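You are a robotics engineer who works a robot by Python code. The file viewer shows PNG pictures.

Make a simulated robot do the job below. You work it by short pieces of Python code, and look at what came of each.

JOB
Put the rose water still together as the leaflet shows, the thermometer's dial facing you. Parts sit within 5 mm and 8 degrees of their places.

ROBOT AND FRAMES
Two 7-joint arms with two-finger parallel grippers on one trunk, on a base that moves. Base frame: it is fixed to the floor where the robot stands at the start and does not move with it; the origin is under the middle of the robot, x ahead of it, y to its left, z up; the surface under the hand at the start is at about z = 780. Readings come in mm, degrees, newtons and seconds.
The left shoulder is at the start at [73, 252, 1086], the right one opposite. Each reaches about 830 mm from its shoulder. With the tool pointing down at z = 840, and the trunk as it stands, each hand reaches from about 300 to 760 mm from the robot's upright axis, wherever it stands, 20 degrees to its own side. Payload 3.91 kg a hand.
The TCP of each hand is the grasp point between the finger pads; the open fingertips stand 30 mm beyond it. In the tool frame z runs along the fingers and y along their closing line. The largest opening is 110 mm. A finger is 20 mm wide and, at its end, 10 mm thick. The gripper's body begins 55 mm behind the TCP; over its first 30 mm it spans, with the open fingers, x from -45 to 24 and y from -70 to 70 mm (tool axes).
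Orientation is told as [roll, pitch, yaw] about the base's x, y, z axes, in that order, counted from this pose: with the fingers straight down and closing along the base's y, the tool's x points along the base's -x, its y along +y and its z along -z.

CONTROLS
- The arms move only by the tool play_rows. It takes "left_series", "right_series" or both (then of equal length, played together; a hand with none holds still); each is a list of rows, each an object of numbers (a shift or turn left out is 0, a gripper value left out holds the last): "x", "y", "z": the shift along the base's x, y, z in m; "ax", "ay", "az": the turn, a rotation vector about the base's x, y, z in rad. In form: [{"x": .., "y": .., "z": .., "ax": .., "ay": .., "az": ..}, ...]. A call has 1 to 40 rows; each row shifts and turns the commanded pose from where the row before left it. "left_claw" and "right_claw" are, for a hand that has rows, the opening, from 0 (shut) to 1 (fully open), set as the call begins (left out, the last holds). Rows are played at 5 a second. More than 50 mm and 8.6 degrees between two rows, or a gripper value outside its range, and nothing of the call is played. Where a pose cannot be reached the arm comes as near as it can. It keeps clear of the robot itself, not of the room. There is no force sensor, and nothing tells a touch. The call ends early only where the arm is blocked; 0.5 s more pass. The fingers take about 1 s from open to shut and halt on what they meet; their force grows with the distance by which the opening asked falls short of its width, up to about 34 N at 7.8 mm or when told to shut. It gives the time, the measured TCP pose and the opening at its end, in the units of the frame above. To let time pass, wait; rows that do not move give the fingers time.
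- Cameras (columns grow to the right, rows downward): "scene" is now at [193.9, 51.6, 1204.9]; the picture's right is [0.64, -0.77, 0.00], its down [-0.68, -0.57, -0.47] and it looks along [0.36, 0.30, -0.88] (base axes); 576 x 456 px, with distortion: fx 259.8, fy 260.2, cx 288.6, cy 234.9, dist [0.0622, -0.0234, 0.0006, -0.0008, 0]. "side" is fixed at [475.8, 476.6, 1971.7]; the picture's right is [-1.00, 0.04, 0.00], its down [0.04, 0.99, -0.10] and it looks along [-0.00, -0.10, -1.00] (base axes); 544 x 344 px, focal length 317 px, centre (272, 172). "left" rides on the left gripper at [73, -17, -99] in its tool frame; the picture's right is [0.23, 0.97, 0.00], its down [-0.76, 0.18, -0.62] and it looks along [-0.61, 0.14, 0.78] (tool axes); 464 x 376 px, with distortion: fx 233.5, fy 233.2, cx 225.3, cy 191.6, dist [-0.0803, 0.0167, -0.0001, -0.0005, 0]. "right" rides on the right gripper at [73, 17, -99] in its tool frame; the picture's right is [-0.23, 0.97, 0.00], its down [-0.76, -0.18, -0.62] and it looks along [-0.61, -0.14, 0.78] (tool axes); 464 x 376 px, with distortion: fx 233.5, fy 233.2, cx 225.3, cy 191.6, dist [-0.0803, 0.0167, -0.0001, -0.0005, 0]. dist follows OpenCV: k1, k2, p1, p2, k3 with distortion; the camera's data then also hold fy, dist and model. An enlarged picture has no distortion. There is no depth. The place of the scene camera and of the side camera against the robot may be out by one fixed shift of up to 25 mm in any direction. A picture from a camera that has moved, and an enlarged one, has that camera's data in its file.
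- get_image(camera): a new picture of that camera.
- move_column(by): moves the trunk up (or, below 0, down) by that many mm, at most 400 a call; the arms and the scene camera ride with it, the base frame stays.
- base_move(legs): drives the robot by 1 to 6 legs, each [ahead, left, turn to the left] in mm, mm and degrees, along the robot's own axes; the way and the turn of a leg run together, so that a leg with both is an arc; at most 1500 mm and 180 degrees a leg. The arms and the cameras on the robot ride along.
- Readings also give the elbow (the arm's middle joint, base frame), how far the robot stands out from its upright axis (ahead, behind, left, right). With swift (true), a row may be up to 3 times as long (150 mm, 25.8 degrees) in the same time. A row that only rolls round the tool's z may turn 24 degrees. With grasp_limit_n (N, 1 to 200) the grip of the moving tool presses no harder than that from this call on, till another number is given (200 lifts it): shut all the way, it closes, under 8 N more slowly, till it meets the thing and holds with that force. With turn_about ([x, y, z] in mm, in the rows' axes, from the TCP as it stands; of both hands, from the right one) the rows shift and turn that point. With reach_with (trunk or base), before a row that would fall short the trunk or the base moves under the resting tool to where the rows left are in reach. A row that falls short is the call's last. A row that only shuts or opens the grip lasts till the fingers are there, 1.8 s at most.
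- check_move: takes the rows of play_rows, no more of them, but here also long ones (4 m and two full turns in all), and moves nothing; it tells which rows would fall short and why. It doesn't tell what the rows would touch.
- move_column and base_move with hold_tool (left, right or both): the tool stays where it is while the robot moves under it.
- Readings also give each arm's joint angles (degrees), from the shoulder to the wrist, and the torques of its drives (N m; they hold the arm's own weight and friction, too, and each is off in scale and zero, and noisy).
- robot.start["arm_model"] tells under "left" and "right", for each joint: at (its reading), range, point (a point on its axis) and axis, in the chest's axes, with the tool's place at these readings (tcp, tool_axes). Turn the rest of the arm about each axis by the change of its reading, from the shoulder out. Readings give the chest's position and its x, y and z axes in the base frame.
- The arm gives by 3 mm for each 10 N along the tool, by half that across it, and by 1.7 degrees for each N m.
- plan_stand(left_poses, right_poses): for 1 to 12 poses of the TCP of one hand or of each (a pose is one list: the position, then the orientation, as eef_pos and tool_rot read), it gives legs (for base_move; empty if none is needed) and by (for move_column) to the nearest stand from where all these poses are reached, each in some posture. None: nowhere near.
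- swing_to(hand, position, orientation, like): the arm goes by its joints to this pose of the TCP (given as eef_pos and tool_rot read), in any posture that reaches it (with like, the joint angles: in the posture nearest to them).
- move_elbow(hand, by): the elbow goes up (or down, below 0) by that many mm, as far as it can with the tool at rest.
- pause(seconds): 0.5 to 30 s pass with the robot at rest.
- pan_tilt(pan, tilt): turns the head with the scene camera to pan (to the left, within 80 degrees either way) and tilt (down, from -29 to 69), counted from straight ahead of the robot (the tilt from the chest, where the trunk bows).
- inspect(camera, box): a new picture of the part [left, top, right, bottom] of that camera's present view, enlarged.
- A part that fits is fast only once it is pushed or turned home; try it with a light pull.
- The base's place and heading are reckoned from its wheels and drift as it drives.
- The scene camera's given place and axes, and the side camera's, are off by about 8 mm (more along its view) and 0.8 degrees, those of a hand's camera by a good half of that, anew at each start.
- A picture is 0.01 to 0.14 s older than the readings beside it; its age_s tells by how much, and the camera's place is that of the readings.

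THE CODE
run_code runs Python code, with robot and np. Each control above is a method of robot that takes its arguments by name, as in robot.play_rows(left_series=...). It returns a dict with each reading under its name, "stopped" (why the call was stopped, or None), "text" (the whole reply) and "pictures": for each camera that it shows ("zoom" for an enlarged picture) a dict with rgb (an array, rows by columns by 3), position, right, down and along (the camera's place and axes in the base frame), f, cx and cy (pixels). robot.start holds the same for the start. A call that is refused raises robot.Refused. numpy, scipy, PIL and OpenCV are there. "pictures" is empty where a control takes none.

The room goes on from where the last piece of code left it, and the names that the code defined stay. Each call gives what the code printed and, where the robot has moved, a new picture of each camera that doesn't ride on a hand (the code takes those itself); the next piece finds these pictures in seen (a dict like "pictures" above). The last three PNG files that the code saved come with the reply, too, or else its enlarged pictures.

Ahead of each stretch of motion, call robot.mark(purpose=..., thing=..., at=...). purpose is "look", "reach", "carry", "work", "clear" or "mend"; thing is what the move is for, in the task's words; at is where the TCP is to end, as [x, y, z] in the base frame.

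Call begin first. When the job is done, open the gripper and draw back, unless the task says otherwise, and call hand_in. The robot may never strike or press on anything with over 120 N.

Request:
begin()

```text
The code runs in /workdir/runs/start0.
time_s: 0.0
left_eef_pos: [276.1, 331.4, 1140.3]
left_tool_rot: [0.0, 0.0, 0.0]
left_grip_width: 109.9
left_joint angles: [45.6, 119.5, 25.0, 129.5, 138.6, -98.6, 46.3]
left_joint torques: [4.07, 9.34, 4.39, -5.61, 0.01, 0.05, -0.03]
left_elbow: [55.3, 534.8, 1260.0]
right_eef_pos: [431.2, 13.4, 1078.2]
right_tool_rot: [-0.1, 0.0, 0.0]
right_grip_width: 109.8
right_joint angles: [131.0, 8.1, -70.1, 93.5, 102.2, -110.3, 89.4]
right_joint torques: [15.09, 0.5, 5.75, -0.87, -0.01, -0.15, 0.13]
right_elbow: [399.8, -271.2, 1158.1]
trunk travel left (down, up): [-350.0, 164.0]
robot x, y, heading: [-1.3, -0.7, 0.0]
stands out: [487.0, 306.0, 616.0, 335.0]
chest position: [55.6, -0.5, 1095.1]
chest axes: [[0.8595, 0.0, -0.5112], [0.0, 1.0, 0.0], [0.5112, 0.0, 0.8595]]
head pan, tilt: [39.7, 62.2]
at 0 s; pictures: scene, side
```

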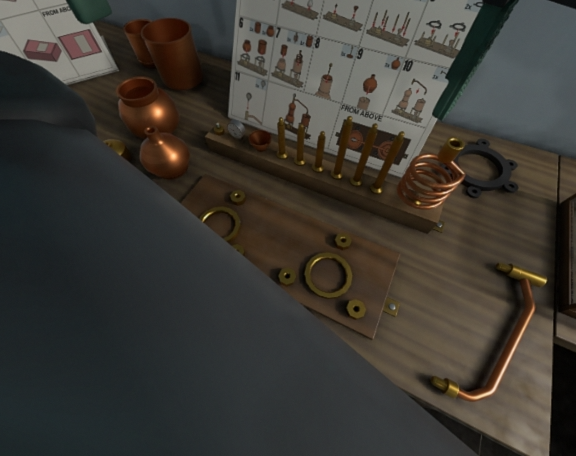

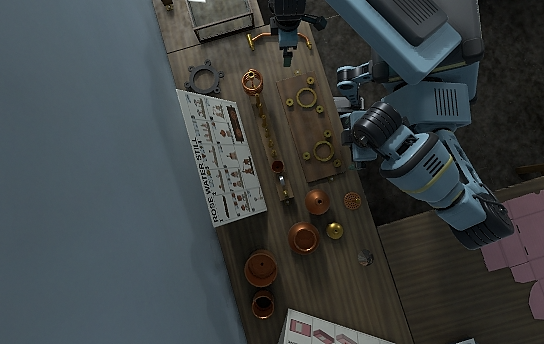

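```python
import numpy as np, cv2
from PIL import Image
print(robot.start.keys())
for k,v in robot.start.items():
    if k not in('pictures',): print(k, v)
for k,v in robot.start['pictures'].items(): print(k,{a:b for a,b in v.items() if a!='rgb'})
r=robot.inspect(camera='scene',box=[215,0,475,195])
print(r['text'])
Image.fromarray(r['pictures']['zoom']['rgb']).save('a.png')
r=robot.inspect(camera='side',box=[165,80,285,235])
print(r['text'])
Image.fromarray(r['pictures']['zoom']['rgb']).save('b.png')
r=robot.get_image(camera='right')
Image.fromarray(r['pictures']['right']['rgb']).save('c.png')
```

```text
dict_keys(['stopped', 'text', 'time_s', 'left_eef_pos', 'left_tool_rot', 'left_grip_width', 'left_joint angles', 'left_joint torques', 'left_elbow', 'right_eef_pos', 'right_tool_rot', 'right_grip_width', 'right_joint angles', 'right_joint torques', 'right_elbow', 'trunk travel left (down, up)', 'robot x, y, heading', 'stands out', 'chest position', 'chest axes', 'head pan, tilt', 'pictures', 'arm_model'])
stopped None
text time_s: 0.0
left_eef_pos: [276.1, 331.4, 1140.3]
left_tool_rot: [0.0, 0.0, 0.0]
left_grip_width: 109.9
left_joint angles: [45.6, 119.5, 25.0, 129.5, 138.6, -98.6, 46.3]
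left_joint torques: [4.07, 9.34, 4.39, -5.61, 0.01, 0.05, -0.03]
left_elbow: [55.3, 534.8, 1260.0]
right_eef_pos: [431.2, 13.4, 1078.2]
right_tool_rot: [-0.1, 0.0, 0.0]
right_grip_width: 109.8
right_joint angles: [131.0, 8.1, -70.1, 93.5, 102.2, -110.3, 89.4]
right_joint torques: [15.09, 0.5, 5.75, -0.87, -0.01, -0.15, 0.13]
right_elbow: [399.8, -271.2, 1158.1]
trunk travel left (down, up): [-350.0, 164.0]
robot x, y, heading: [-1.3, -0.7, 0.0]
stands out: [487.0, 306.0, 616.0, 335.0]
chest position: [55.6, -0.5, 1095.1]
chest axes: [[0.8595, 0.0, -0.5112], [0.0, 1.0, 0.0], [0.5112, 0.0, 0.8595]]
head pan, tilt: [39.7, 62.2]
time_s 0.0
left_eef_pos [276.1, 331.4, 1140.3]
left_tool_rot [0.0, 0.0, 0.0]
left_grip_width 109.9
left_joint angles [45.6, 119.5, 25.0, 129.5, 138.6, -98.6, 46.3]
left_joint torques [4.07, 9.34, 4.39, -5.61, 0.01, 0.05, -0.03]
left_elbow [55.3, 534.8, 1260.0]
right_eef_pos [431.2, 13.4, 1078.2]
right_tool_rot [-0.1, 0.0, 0.0]
right_grip_width 109.8
right_joint angles [131.0, 8.1, -70.1, 93.5, 102.2, -110.3, 89.4]
right_joint torques [15.09, 0.5, 5.75, -0.87, -0.01, -0.15, 0.13]
right_elbow [399.8, -271.2, 1158.1]
trunk travel left (down, up) [-350.0, 164.0]
robot x, y, heading [-1.3, -0.7, 0.0]
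stands out [487.0, 306.0, 616.0, 335.0]
chest position [55.6, -0.5, 1095.1]
chest axes [[0.8595, 0.0, -0.5112], [0.0, 1.0, 0.0], [0.5112, 0.0, 0.8595]]
head pan, tilt [39.7, 62.2]
arm_model {'left': {'at': [45.59, 119.54, 24.97, 129.55, 138.57, -98.59, 46.26], 'range': [[-66.0, 170.0], [-23.0, 147.0], [-147.0, 147.0], [2.0, 144.0], [-164.0, 164.0], [-115.0, 115.0], [-172.0, 172.0]], 'point': [[20.0, 182.0, 0.0], [20.0, 252.0, 0.0], [-15.2, 338.9, 34.4], [-86.1, 535.3, 142.0], [-36.9, 481.2, 214.2], [69.9, 332.0, 314.0], [98.0, 332.0, 266.8]], 'axis': [[0.0, -1.0, 0.0], [0.6998, 0.0, 0.7143], [0.3522, -0.87, -0.3451], [0.8588, 0.447, -0.2503], [-0.5111, 0.7144, -0.4779], [-0.621, -0.6913, -0.3695], [-0.5113, -0.0001, 0.8594]], 'slides': [False, False, False, False, False, False, False], 'tcp': [167.0, 332.0, 150.7], 'tool_axes': [[-0.8594, 0.0001, -0.5113], [0.0, 1.0, 0.0001], [0.5113, 0.0001, -0.8594]]}, 'right': {'at': [130.98, 8.06, -70.13, 93.49, 102.16, -110.28, 89.4], 'range': [[-66.0, 170.0], [-23.0, 147.0], [-147.0, 147.0], [2.0, 144.0], [-164.0, 164.0], [-115.0, 115.0], [-172.0, 172.0]], 'point': [[20.0, -182.0, 0.0], [20.0, -252.0, 0.0], [94.6, -266.0, 64.8], [265.1, -270.7, 226.4], [270.6, -181.0, 276.2], [235.4, 14.9, 339.5], [263.5, 14.9, 292.2]], 'axis': [[0.0, -1.0, 0.0], [0.6558, 0.0, -0.7549], [0.7475, -0.1403, 0.6493], [-0.6528, -0.3365, 0.6787], [-0.1687, 0.938, 0.3029], [0.8595, -0.0105, 0.5111], [0.5111, 0.0, -0.8595]], 'slides': [False, False, False, False, False, False, False], 'tcp': [332.5, 14.9, 176.2], 'tool_axes': [[-0.8595, 0.0, -0.5111], [0.0, 1.0, 0.0], [0.5111, 0.0, -0.8595]]}}
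scene {'position': array([ 193.9,   51.6, 1204.9]), 'right': array([ 0.6394, -0.7689,  0.    ]), 'down': array([-0.68  , -0.5655, -0.4666]), 'along': array([ 0.3588,  0.2984, -0.8845]), 'f': 259.8, 'cx': 288.6, 'cy': 234.9, 'fy': 260.2, 'dist': array([ 0.0622, -0.0234,  0.0006, -0.0008,  0.    ]), 'model': 'radial', 'age_s': 0.022}
right {'position': array([ 358. ,   31.5, 1177.1]), 'right': array([0.2276, 0.9738, 0.0011]), 'down': array([ 0.7617, -0.1787,  0.6228]), 'along': array([ 0.6066, -0.1409, -0.7825]), 'f': 233.5, 'cx': 225.3, 'cy': 191.6, 'fy': 233.2, 'dist': array([-0.0803,  0.0167, -0.0001, -0.0005,  0.    ]), 'model': 'radial', 'age_s': 0.024}
left {'position': array([ 202.6,  314.7, 1238. ]), 'right': array([-2.273e-01,  9.739e-01, -9.000e-04]), 'down': array([0.7616, 0.1783, 0.623 ]), 'along': array([ 0.6069,  0.141 , -0.7822]), 'f': 233.5, 'cx': 225.3, 'cy': 191.6, 'fy': 233.2, 'dist': array([-0.0803,  0.0167, -0.0001, -0.0005,  0.    ]), 'model': 'radial', 'age_s': 0.038}
side {'position': array([ 475.8,  476.6, 1971.7]), 'right': array([-0.9993,  0.0376,  0.    ]), 'down': array([ 0.0374,  0.9945, -0.0975]), 'along': array([-0.0037, -0.0975, -0.9952]), 'f': 316.9, 'cx': 272.0, 'cy': 172.0, 'age_s': 0.106}
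2.26 times; it has an f, cx and cy of its own
2.22 times; it has an f, cx and cy of its own
at 0 s; pictures: a.png, b.png, c.png
```

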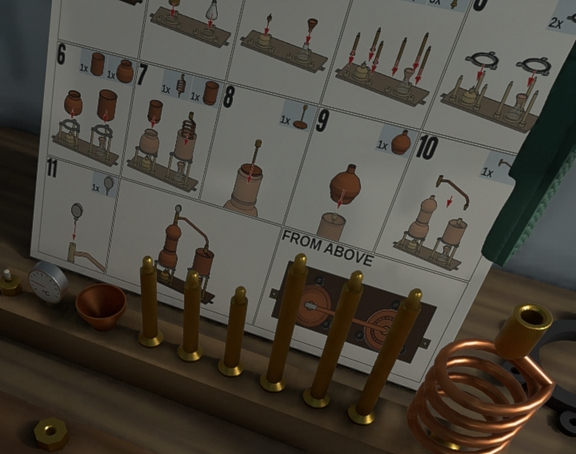

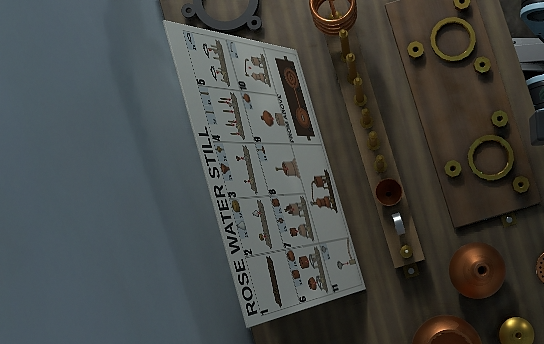

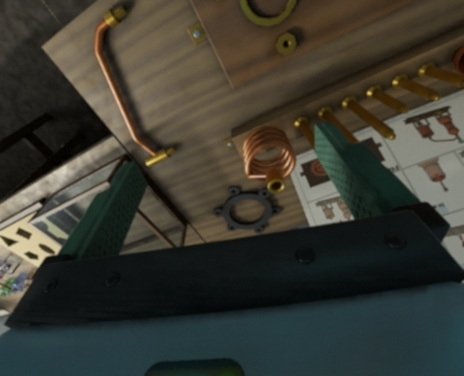

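```python
def zoom(cam,box,name=None,scale=1,rot=0):
    r=robot.inspect(camera=cam,box=[int(b) for b in box])
    p=r['pictures']['zoom']
    if name:
        im=Image.fromarray(p['rgb'])
        if rot: im=im.rotate(rot,expand=True,resample=Image.BICUBIC)
        if scale!=1: im=im.resize((int(im.width*scale),int(im.height*scale)),Image.LANCZOS)
        im.save(name)
    return p
p=zoom('scene',[228,5,328,85],'a.png',1.7)
p=zoom('scene',[310,0,410,70],'b.png',1.7)
r=robot.get_image(camera='left')
Image.fromarray(r['pictures']['left']['rgb']).resize((928,752),Image.LANCZOS).save('c.png')
```

```text
at 0 s; pictures: a.png, b.png, c.png
```

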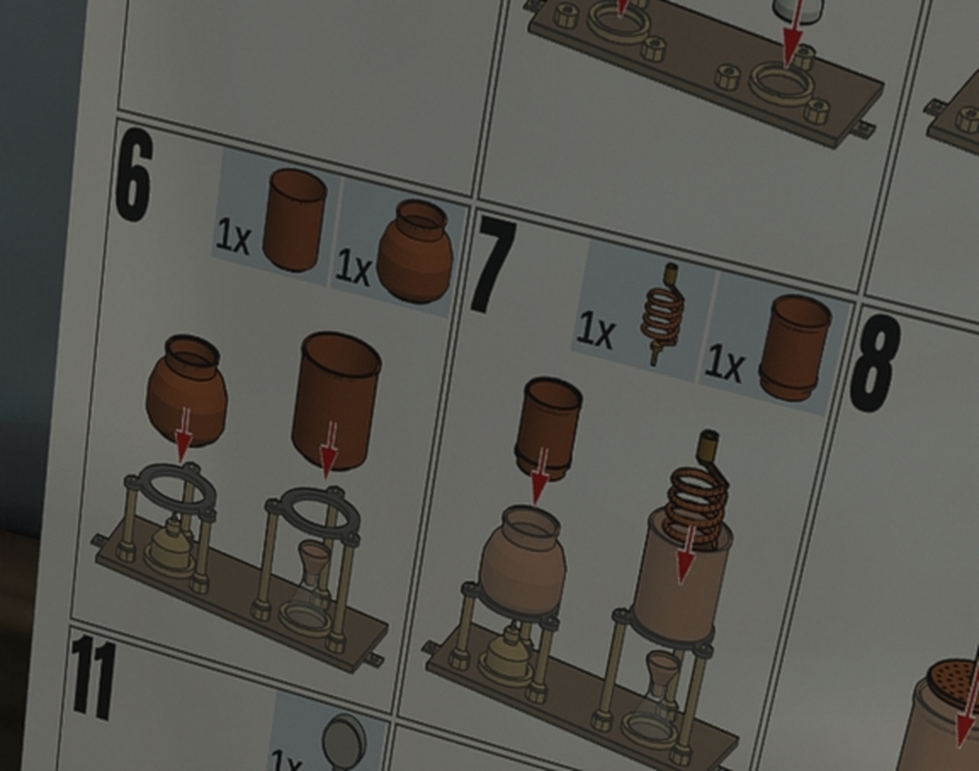

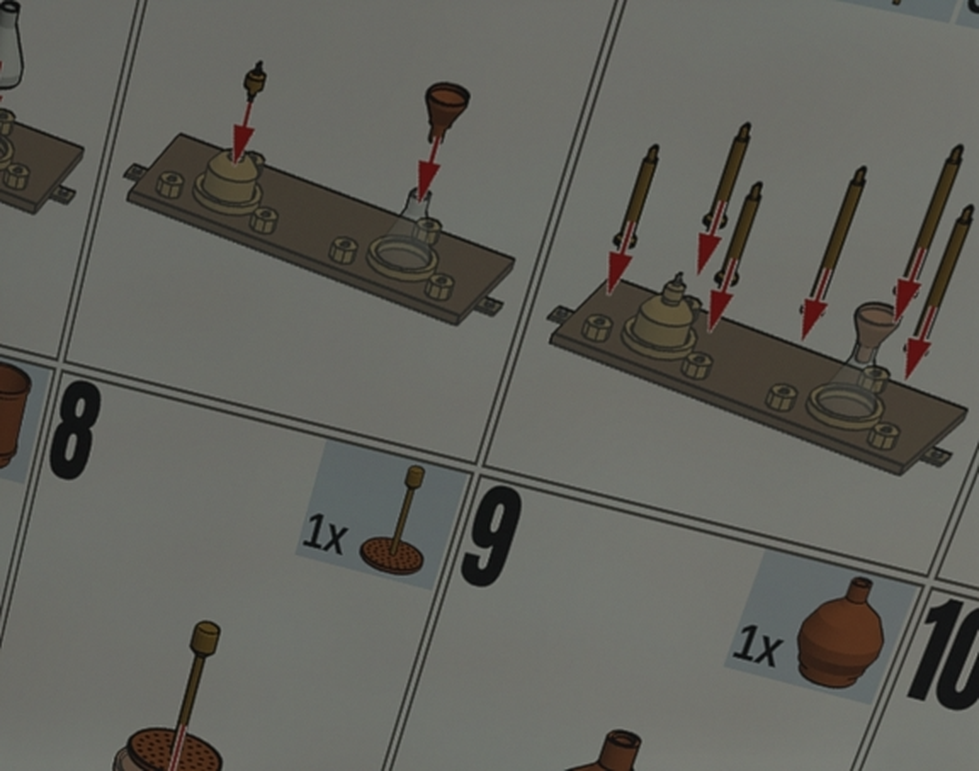

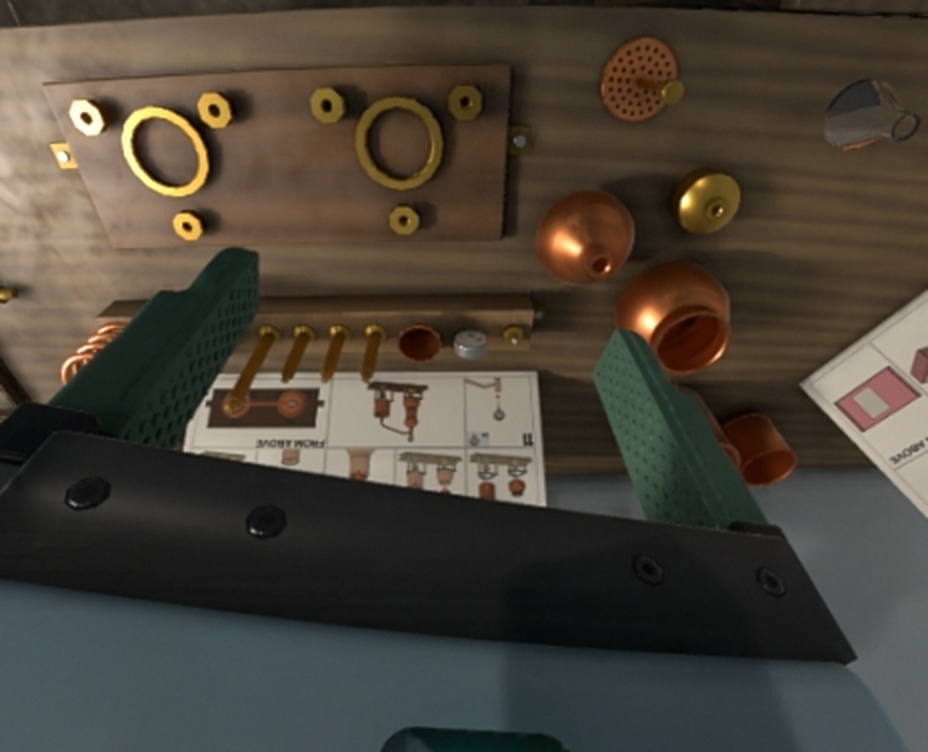

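```python
p=zoom('scene',[380,0,476,76],'a.png',1.7)
p=zoom('scene',[228,65,328,145],'b.png',1.7)
p=zoom('scene',[335,60,445,170],'c.png',1.7)
```

```text
at 0 s; pictures: a.png, b.png, c.png
```

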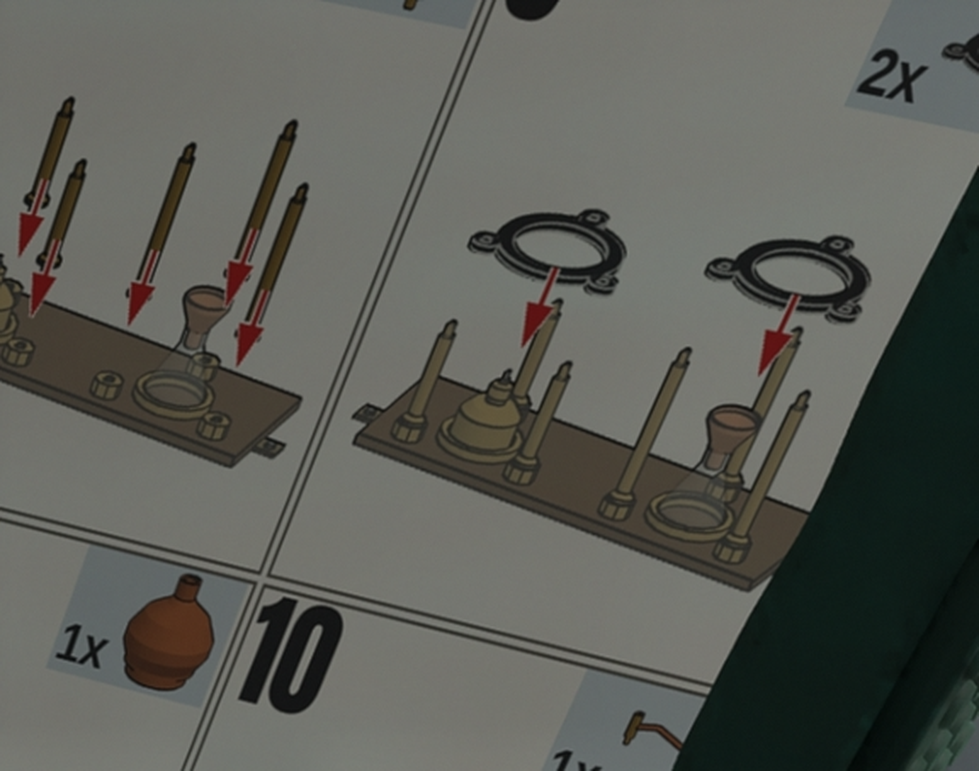

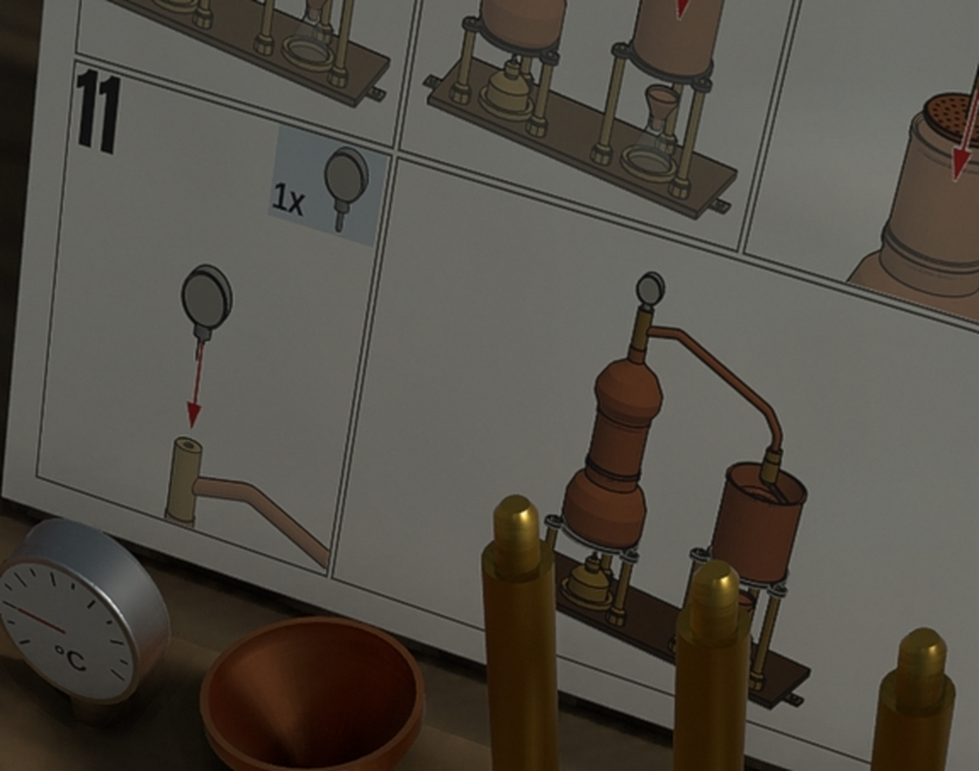

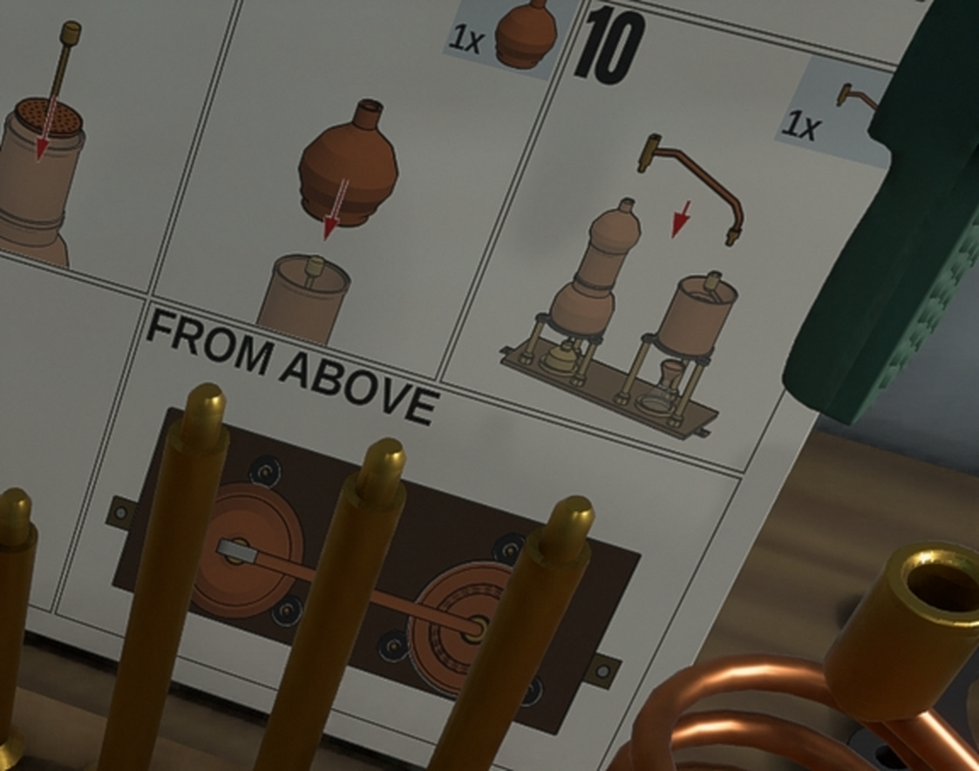

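```python
p=zoom('side',[185,172,275,229],'a.png',2,rot=-105)
p=zoom('side',[175,125,265,182],'b.png',2,rot=-105)
p=zoom('side',[165,85,255,142],'c.png',2,rot=-105)
```

```text
at 0 s; pictures: a.png, b.png, c.png
```

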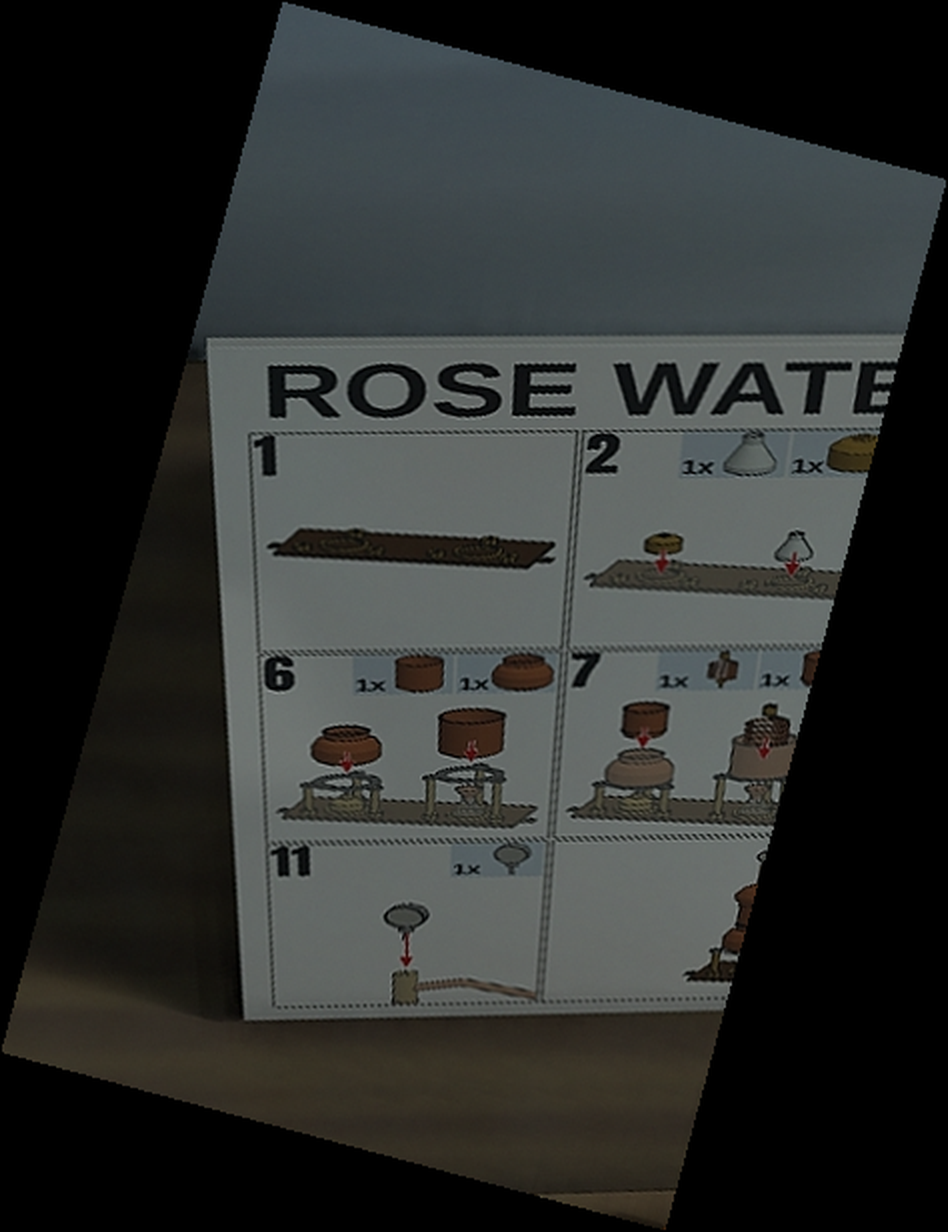

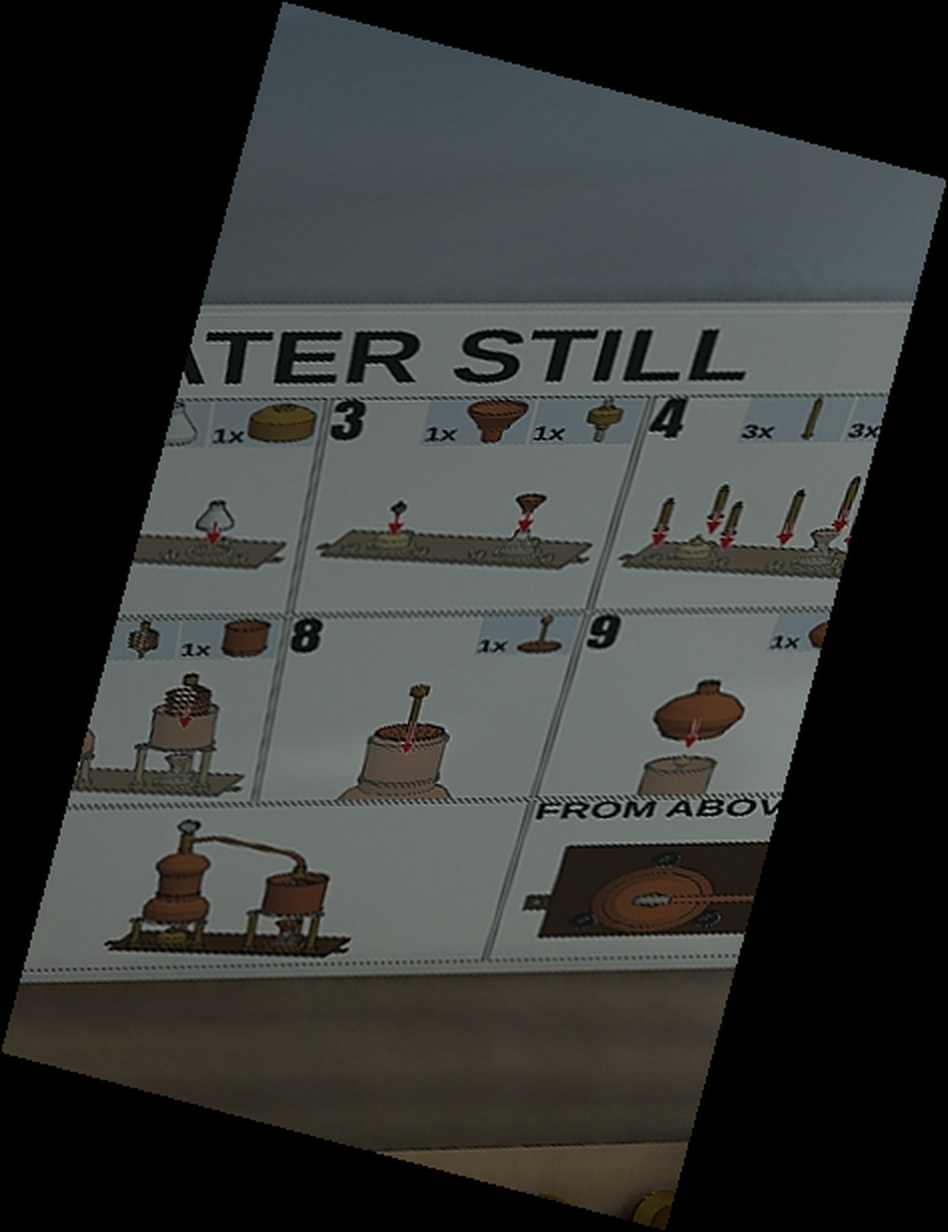

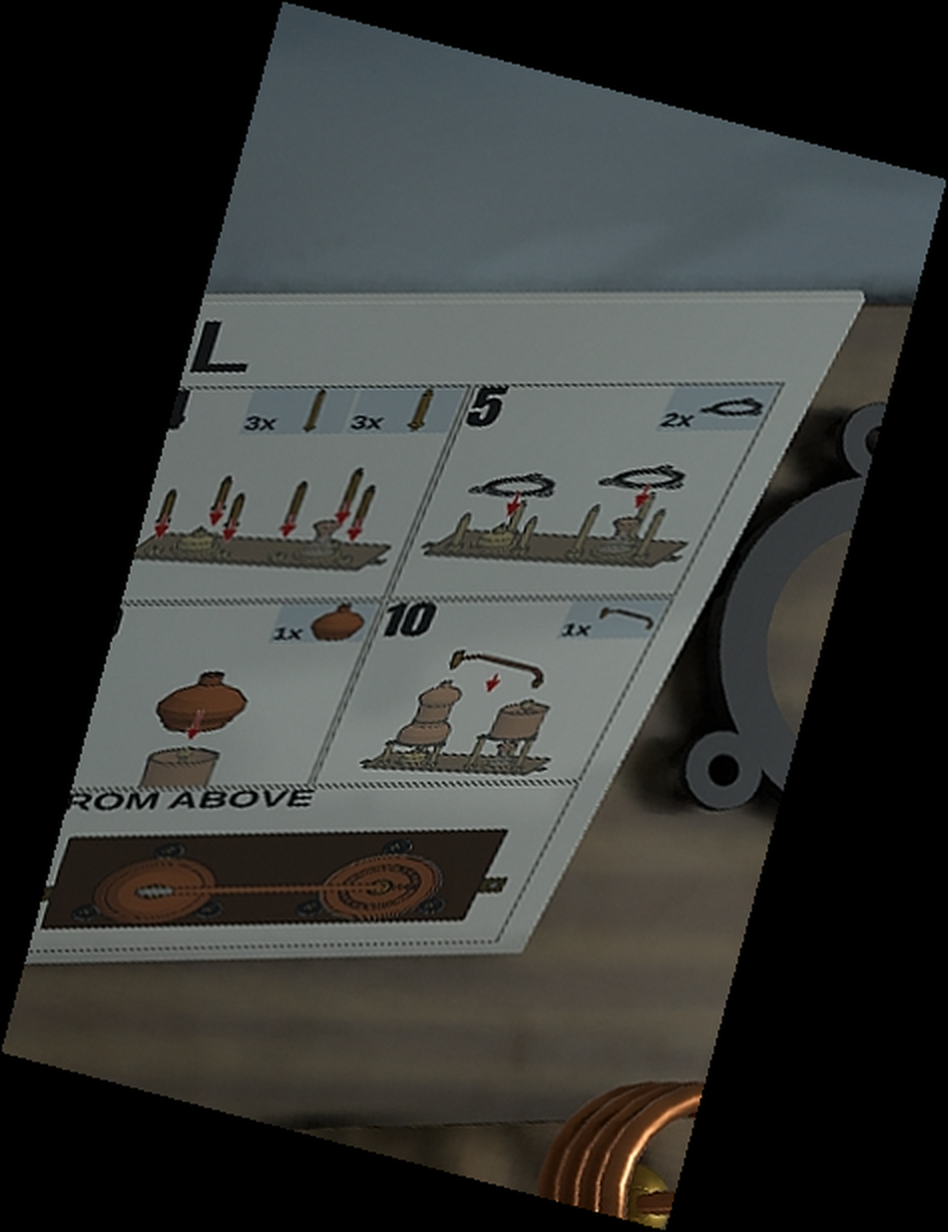

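```python
import time
p=zoom('side',[170,15,320,110],'a.png',2)
p=zoom('side',[230,80,380,175],'b.png',2)
p=zoom('side',[230,150,400,257],'c.png',2)
```

```text
at 0 s; pictures: a.png, b.png, c.png
```

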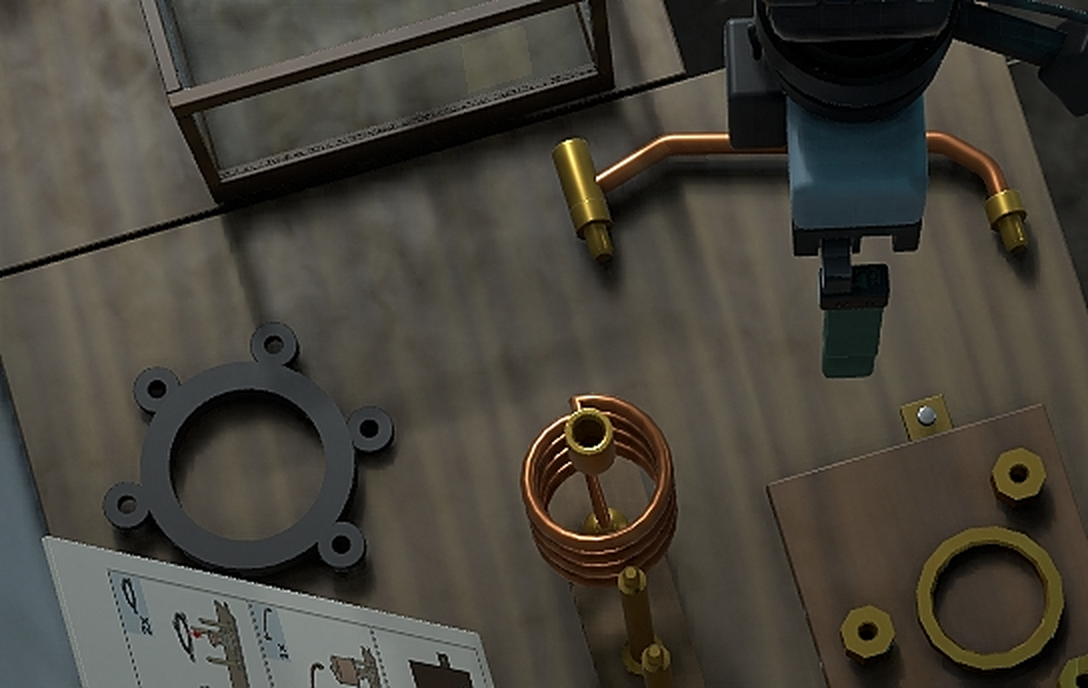

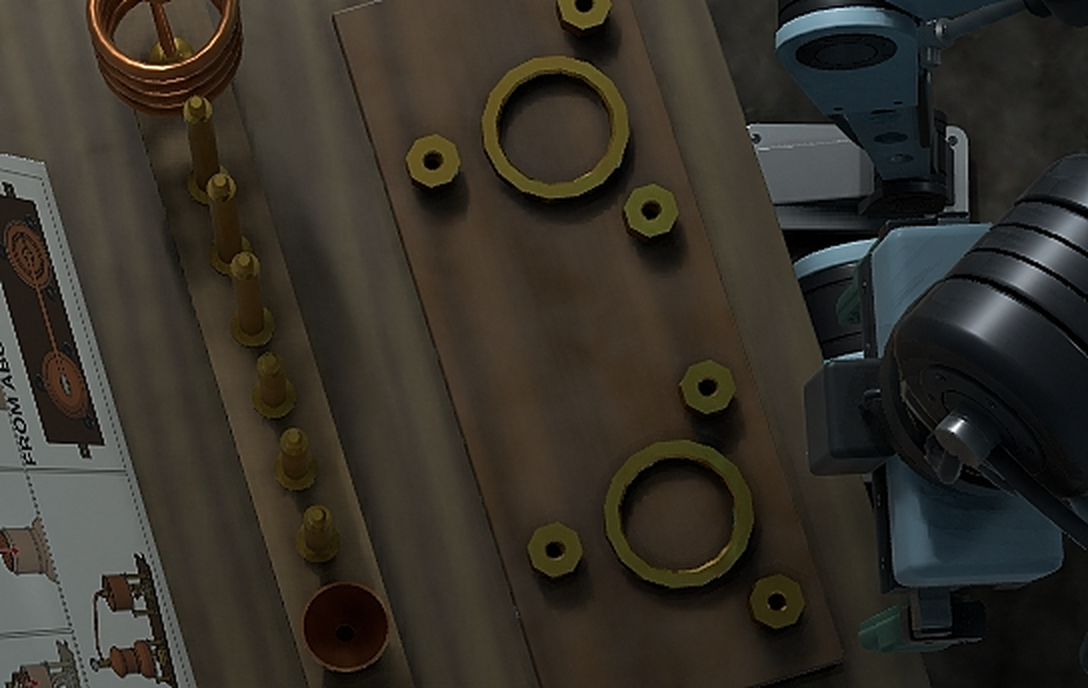

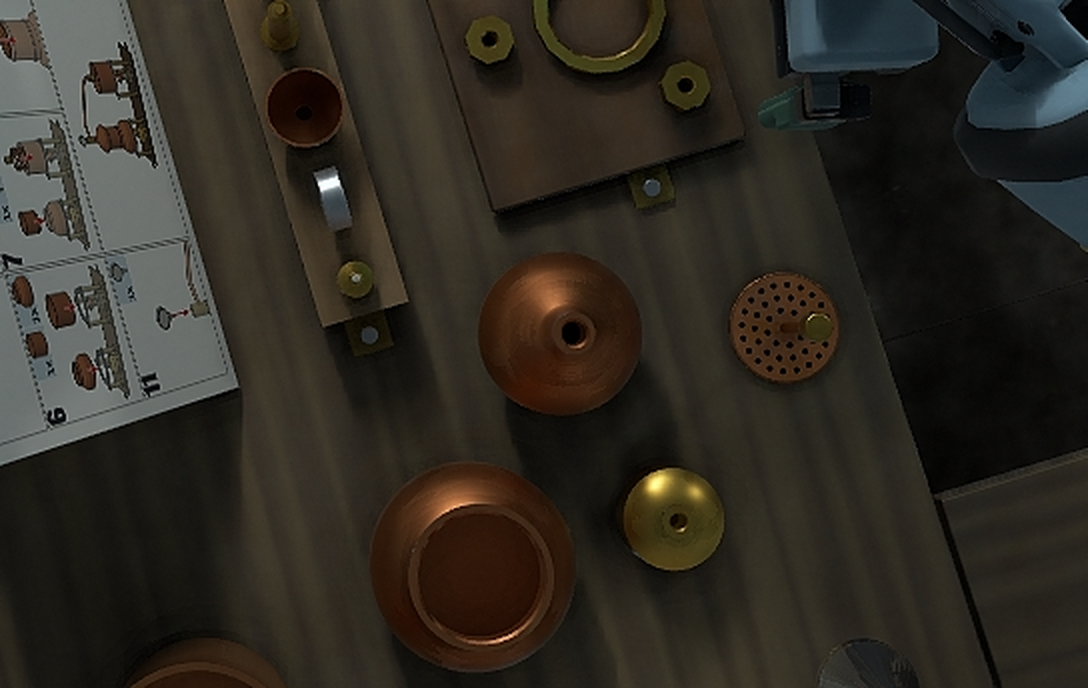

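```python
p=zoom('side',[230,220,400,327],'a.png',2)
p=zoom('scene',[400,125,530,235],'b.png',1.8)
p=zoom('scene',[415,250,565,410],'c.png',1.8)
```

```text
at 0 s; pictures: a.png, b.png, c.png
```

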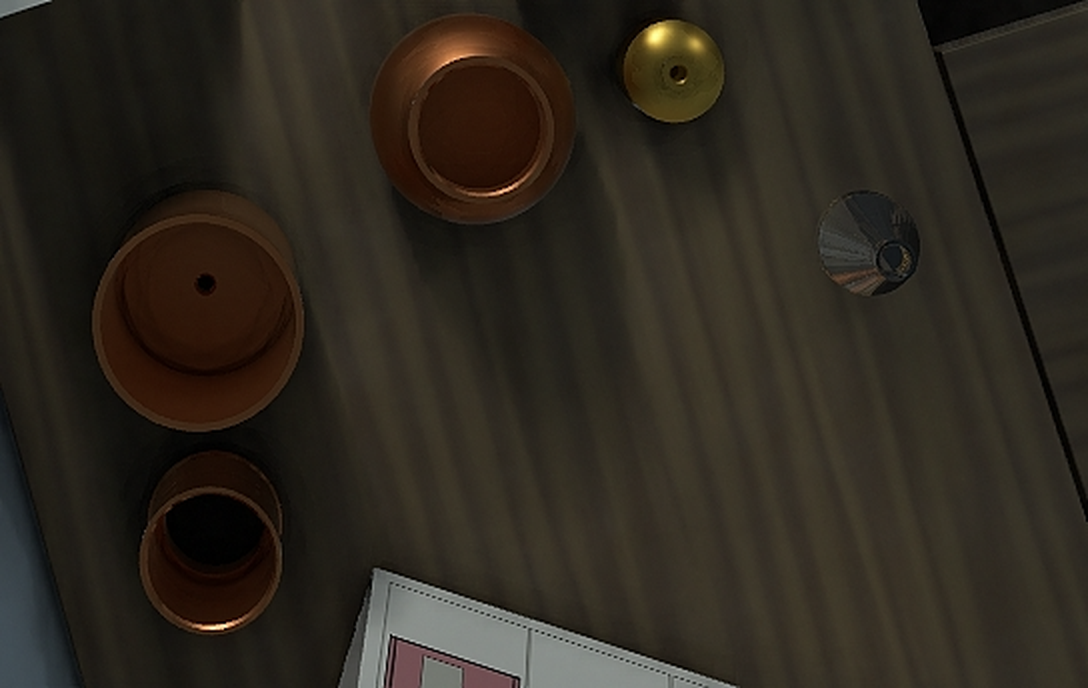

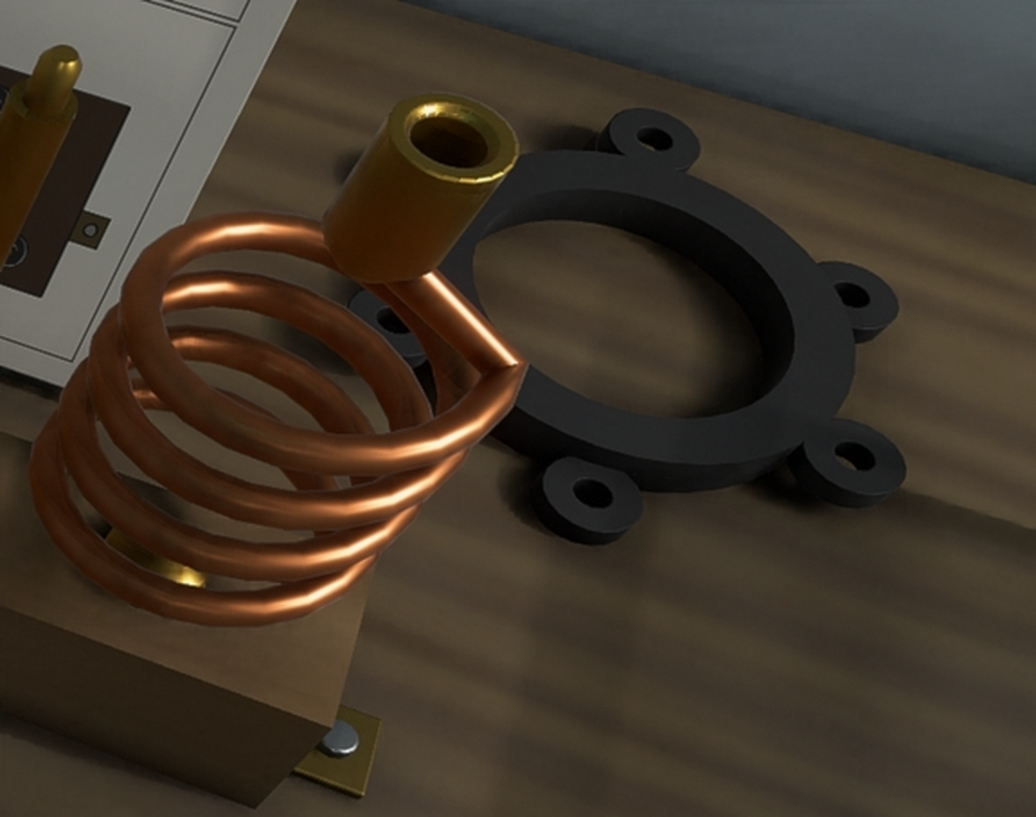

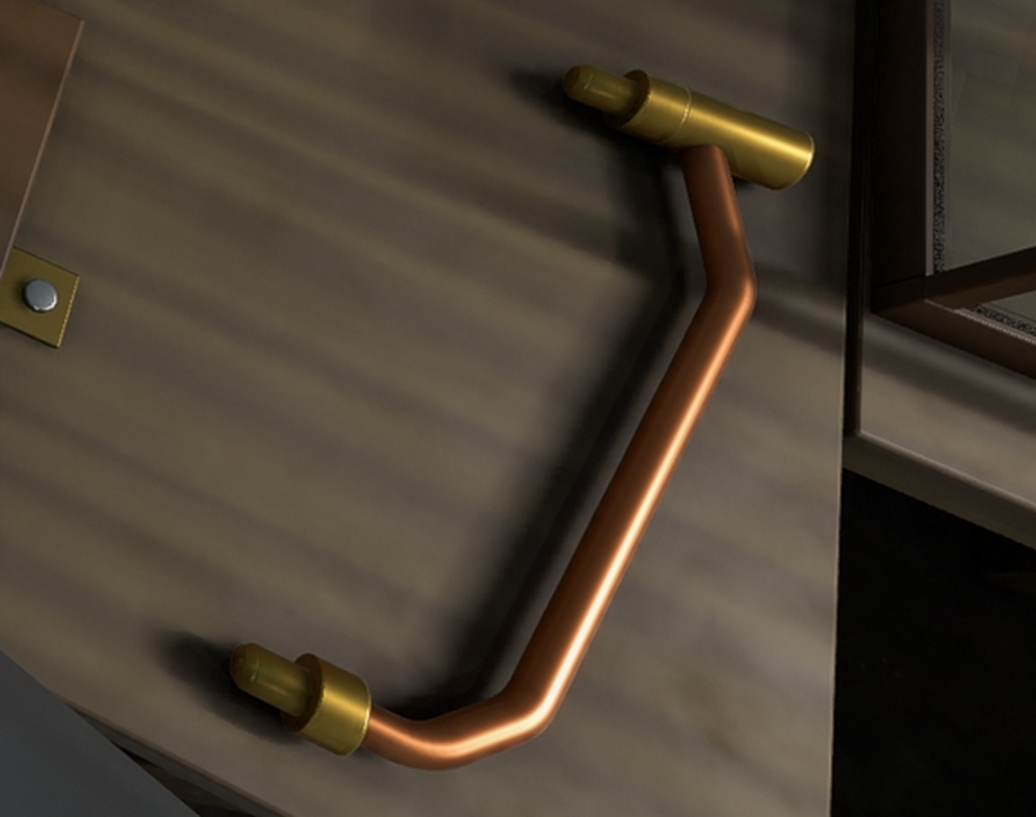

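```python
p=zoom('scene',[200,105,310,190],'a.png',1.8)
p=zoom('scene',[270,105,420,215],'b.png',1.8)
p=zoom('scene',[85,10,225,185],'c.png',1.8)
```

```text
at 0 s; pictures: a.png, b.png, c.png
```

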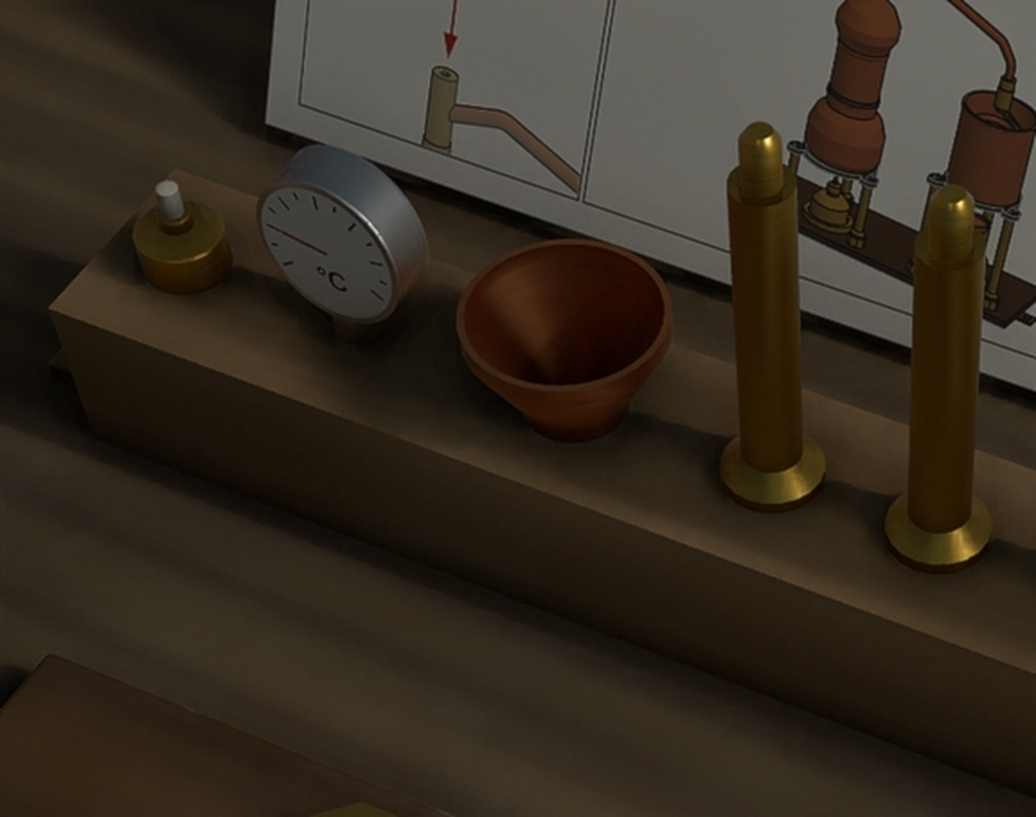

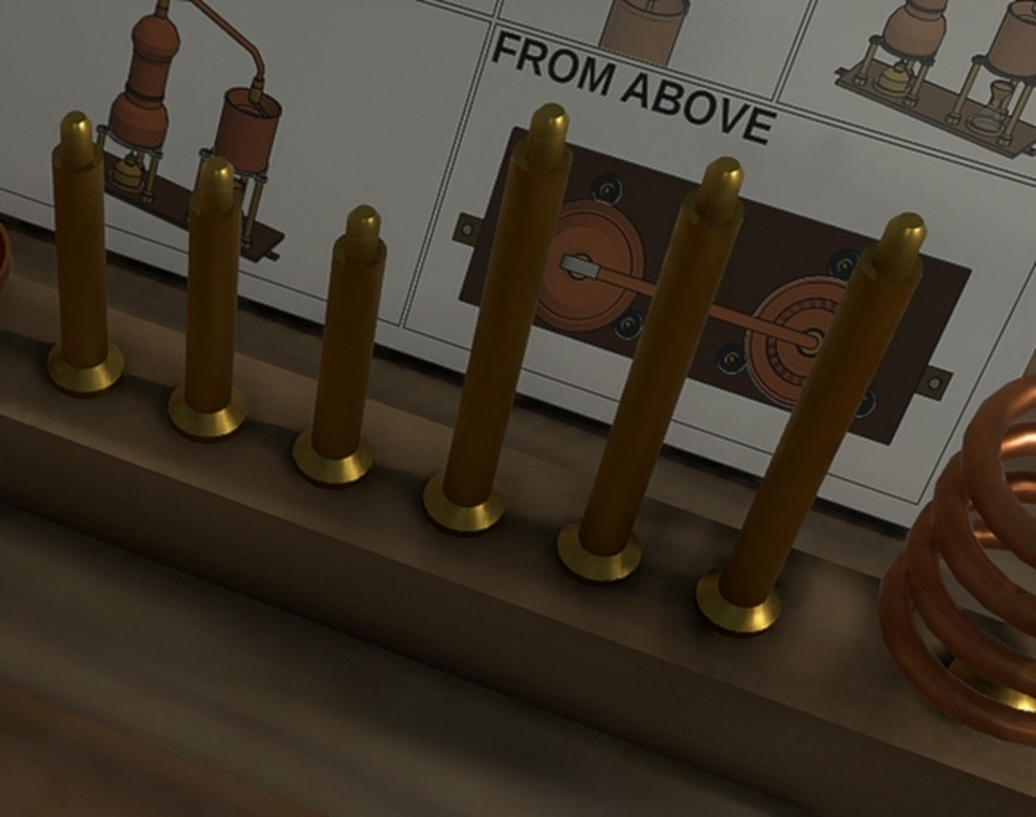

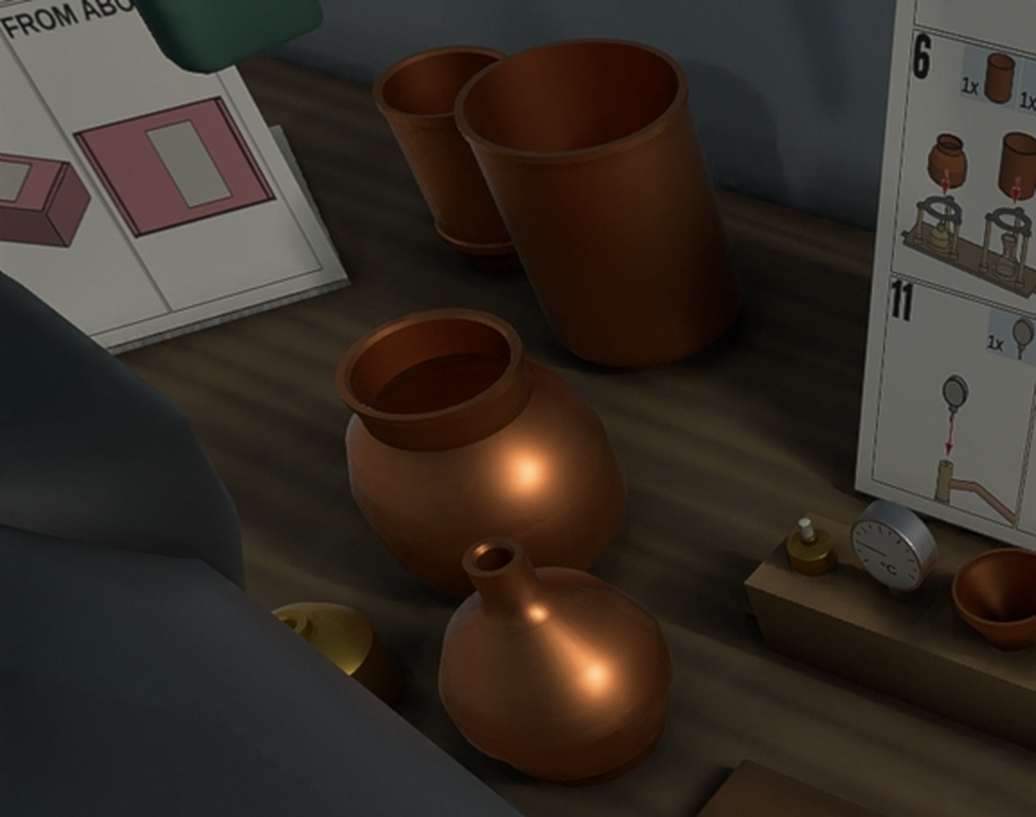

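```python
p=zoom('scene',[200,105,310,190]); print({a:b for a,b in p.items() if a!='rgb'},p['rgb'].shape)
p=zoom('side',[230,220,320,277]); print({a:b for a,b in p.items() if a!='rgb'},p['rgb'].shape)
p=zoom('left',[20,20,100,85]); print({a:b for a,b in p.items() if a!='rgb'},p['rgb'].shape)
import os; print(os.getcwd(), os.listdir('.'))
t=time.time(); p=zoom('left',[20,20,100,85]); print(time.time()-t)
r=robot.get_image(camera='left'); print(r.keys(), r['text'])
print([m for m in dir(robot) if not m.startswith('_')])
```

```text
{'position': array([ 193.9,   51.6, 1204.9]), 'right': array([ 0.6394, -0.7689,  0.    ]), 'down': array([-0.68  , -0.5655, -0.4666]), 'along': array([ 0.3588,  0.2984, -0.8845]), 'f': 1371.1, 'cx': 463.2, 'cy': 682.3, 'age_s': 0.022} (454, 576, 3)
{'position': array([ 475.8,  476.6, 1971.7]), 'right': array([-0.9993,  0.0376,  0.    ]), 'down': array([ 0.0374,  0.9945, -0.0975]), 'along': array([-0.0037, -0.0975, -0.9952]), 'f': 1912.4, 'cx': 253.9, 'cy': -289.7, 'age_s': 0.106} (344, 544, 3)
{'position': array([ 202.6,  314.7, 1238. ]), 'right': array([-2.273e-01,  9.739e-01, -9.000e-04]), 'down': array([0.7616, 0.1783, 0.623 ]), 'along': array([ 0.6069,  0.141 , -0.7822]), 'f': 1155.4, 'cx': 1107.8, 'cy': 928.2, 'age_s': 0.038} (380, 464, 3)
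/workdir/runs/start0 ['now.json', '.link', '.new', 'a.png', '.mark', 'c.png', '.shown', 'printed.txt', 'pics', 'b.png']
0.43253016471862793
dict_keys(['stopped', 'text', 'taken', 'pictures']) taken
['Refused', 'start']
at 0 s; pictures: 024_zoom.png, 025_zoom.png, 026_zoom.png
```

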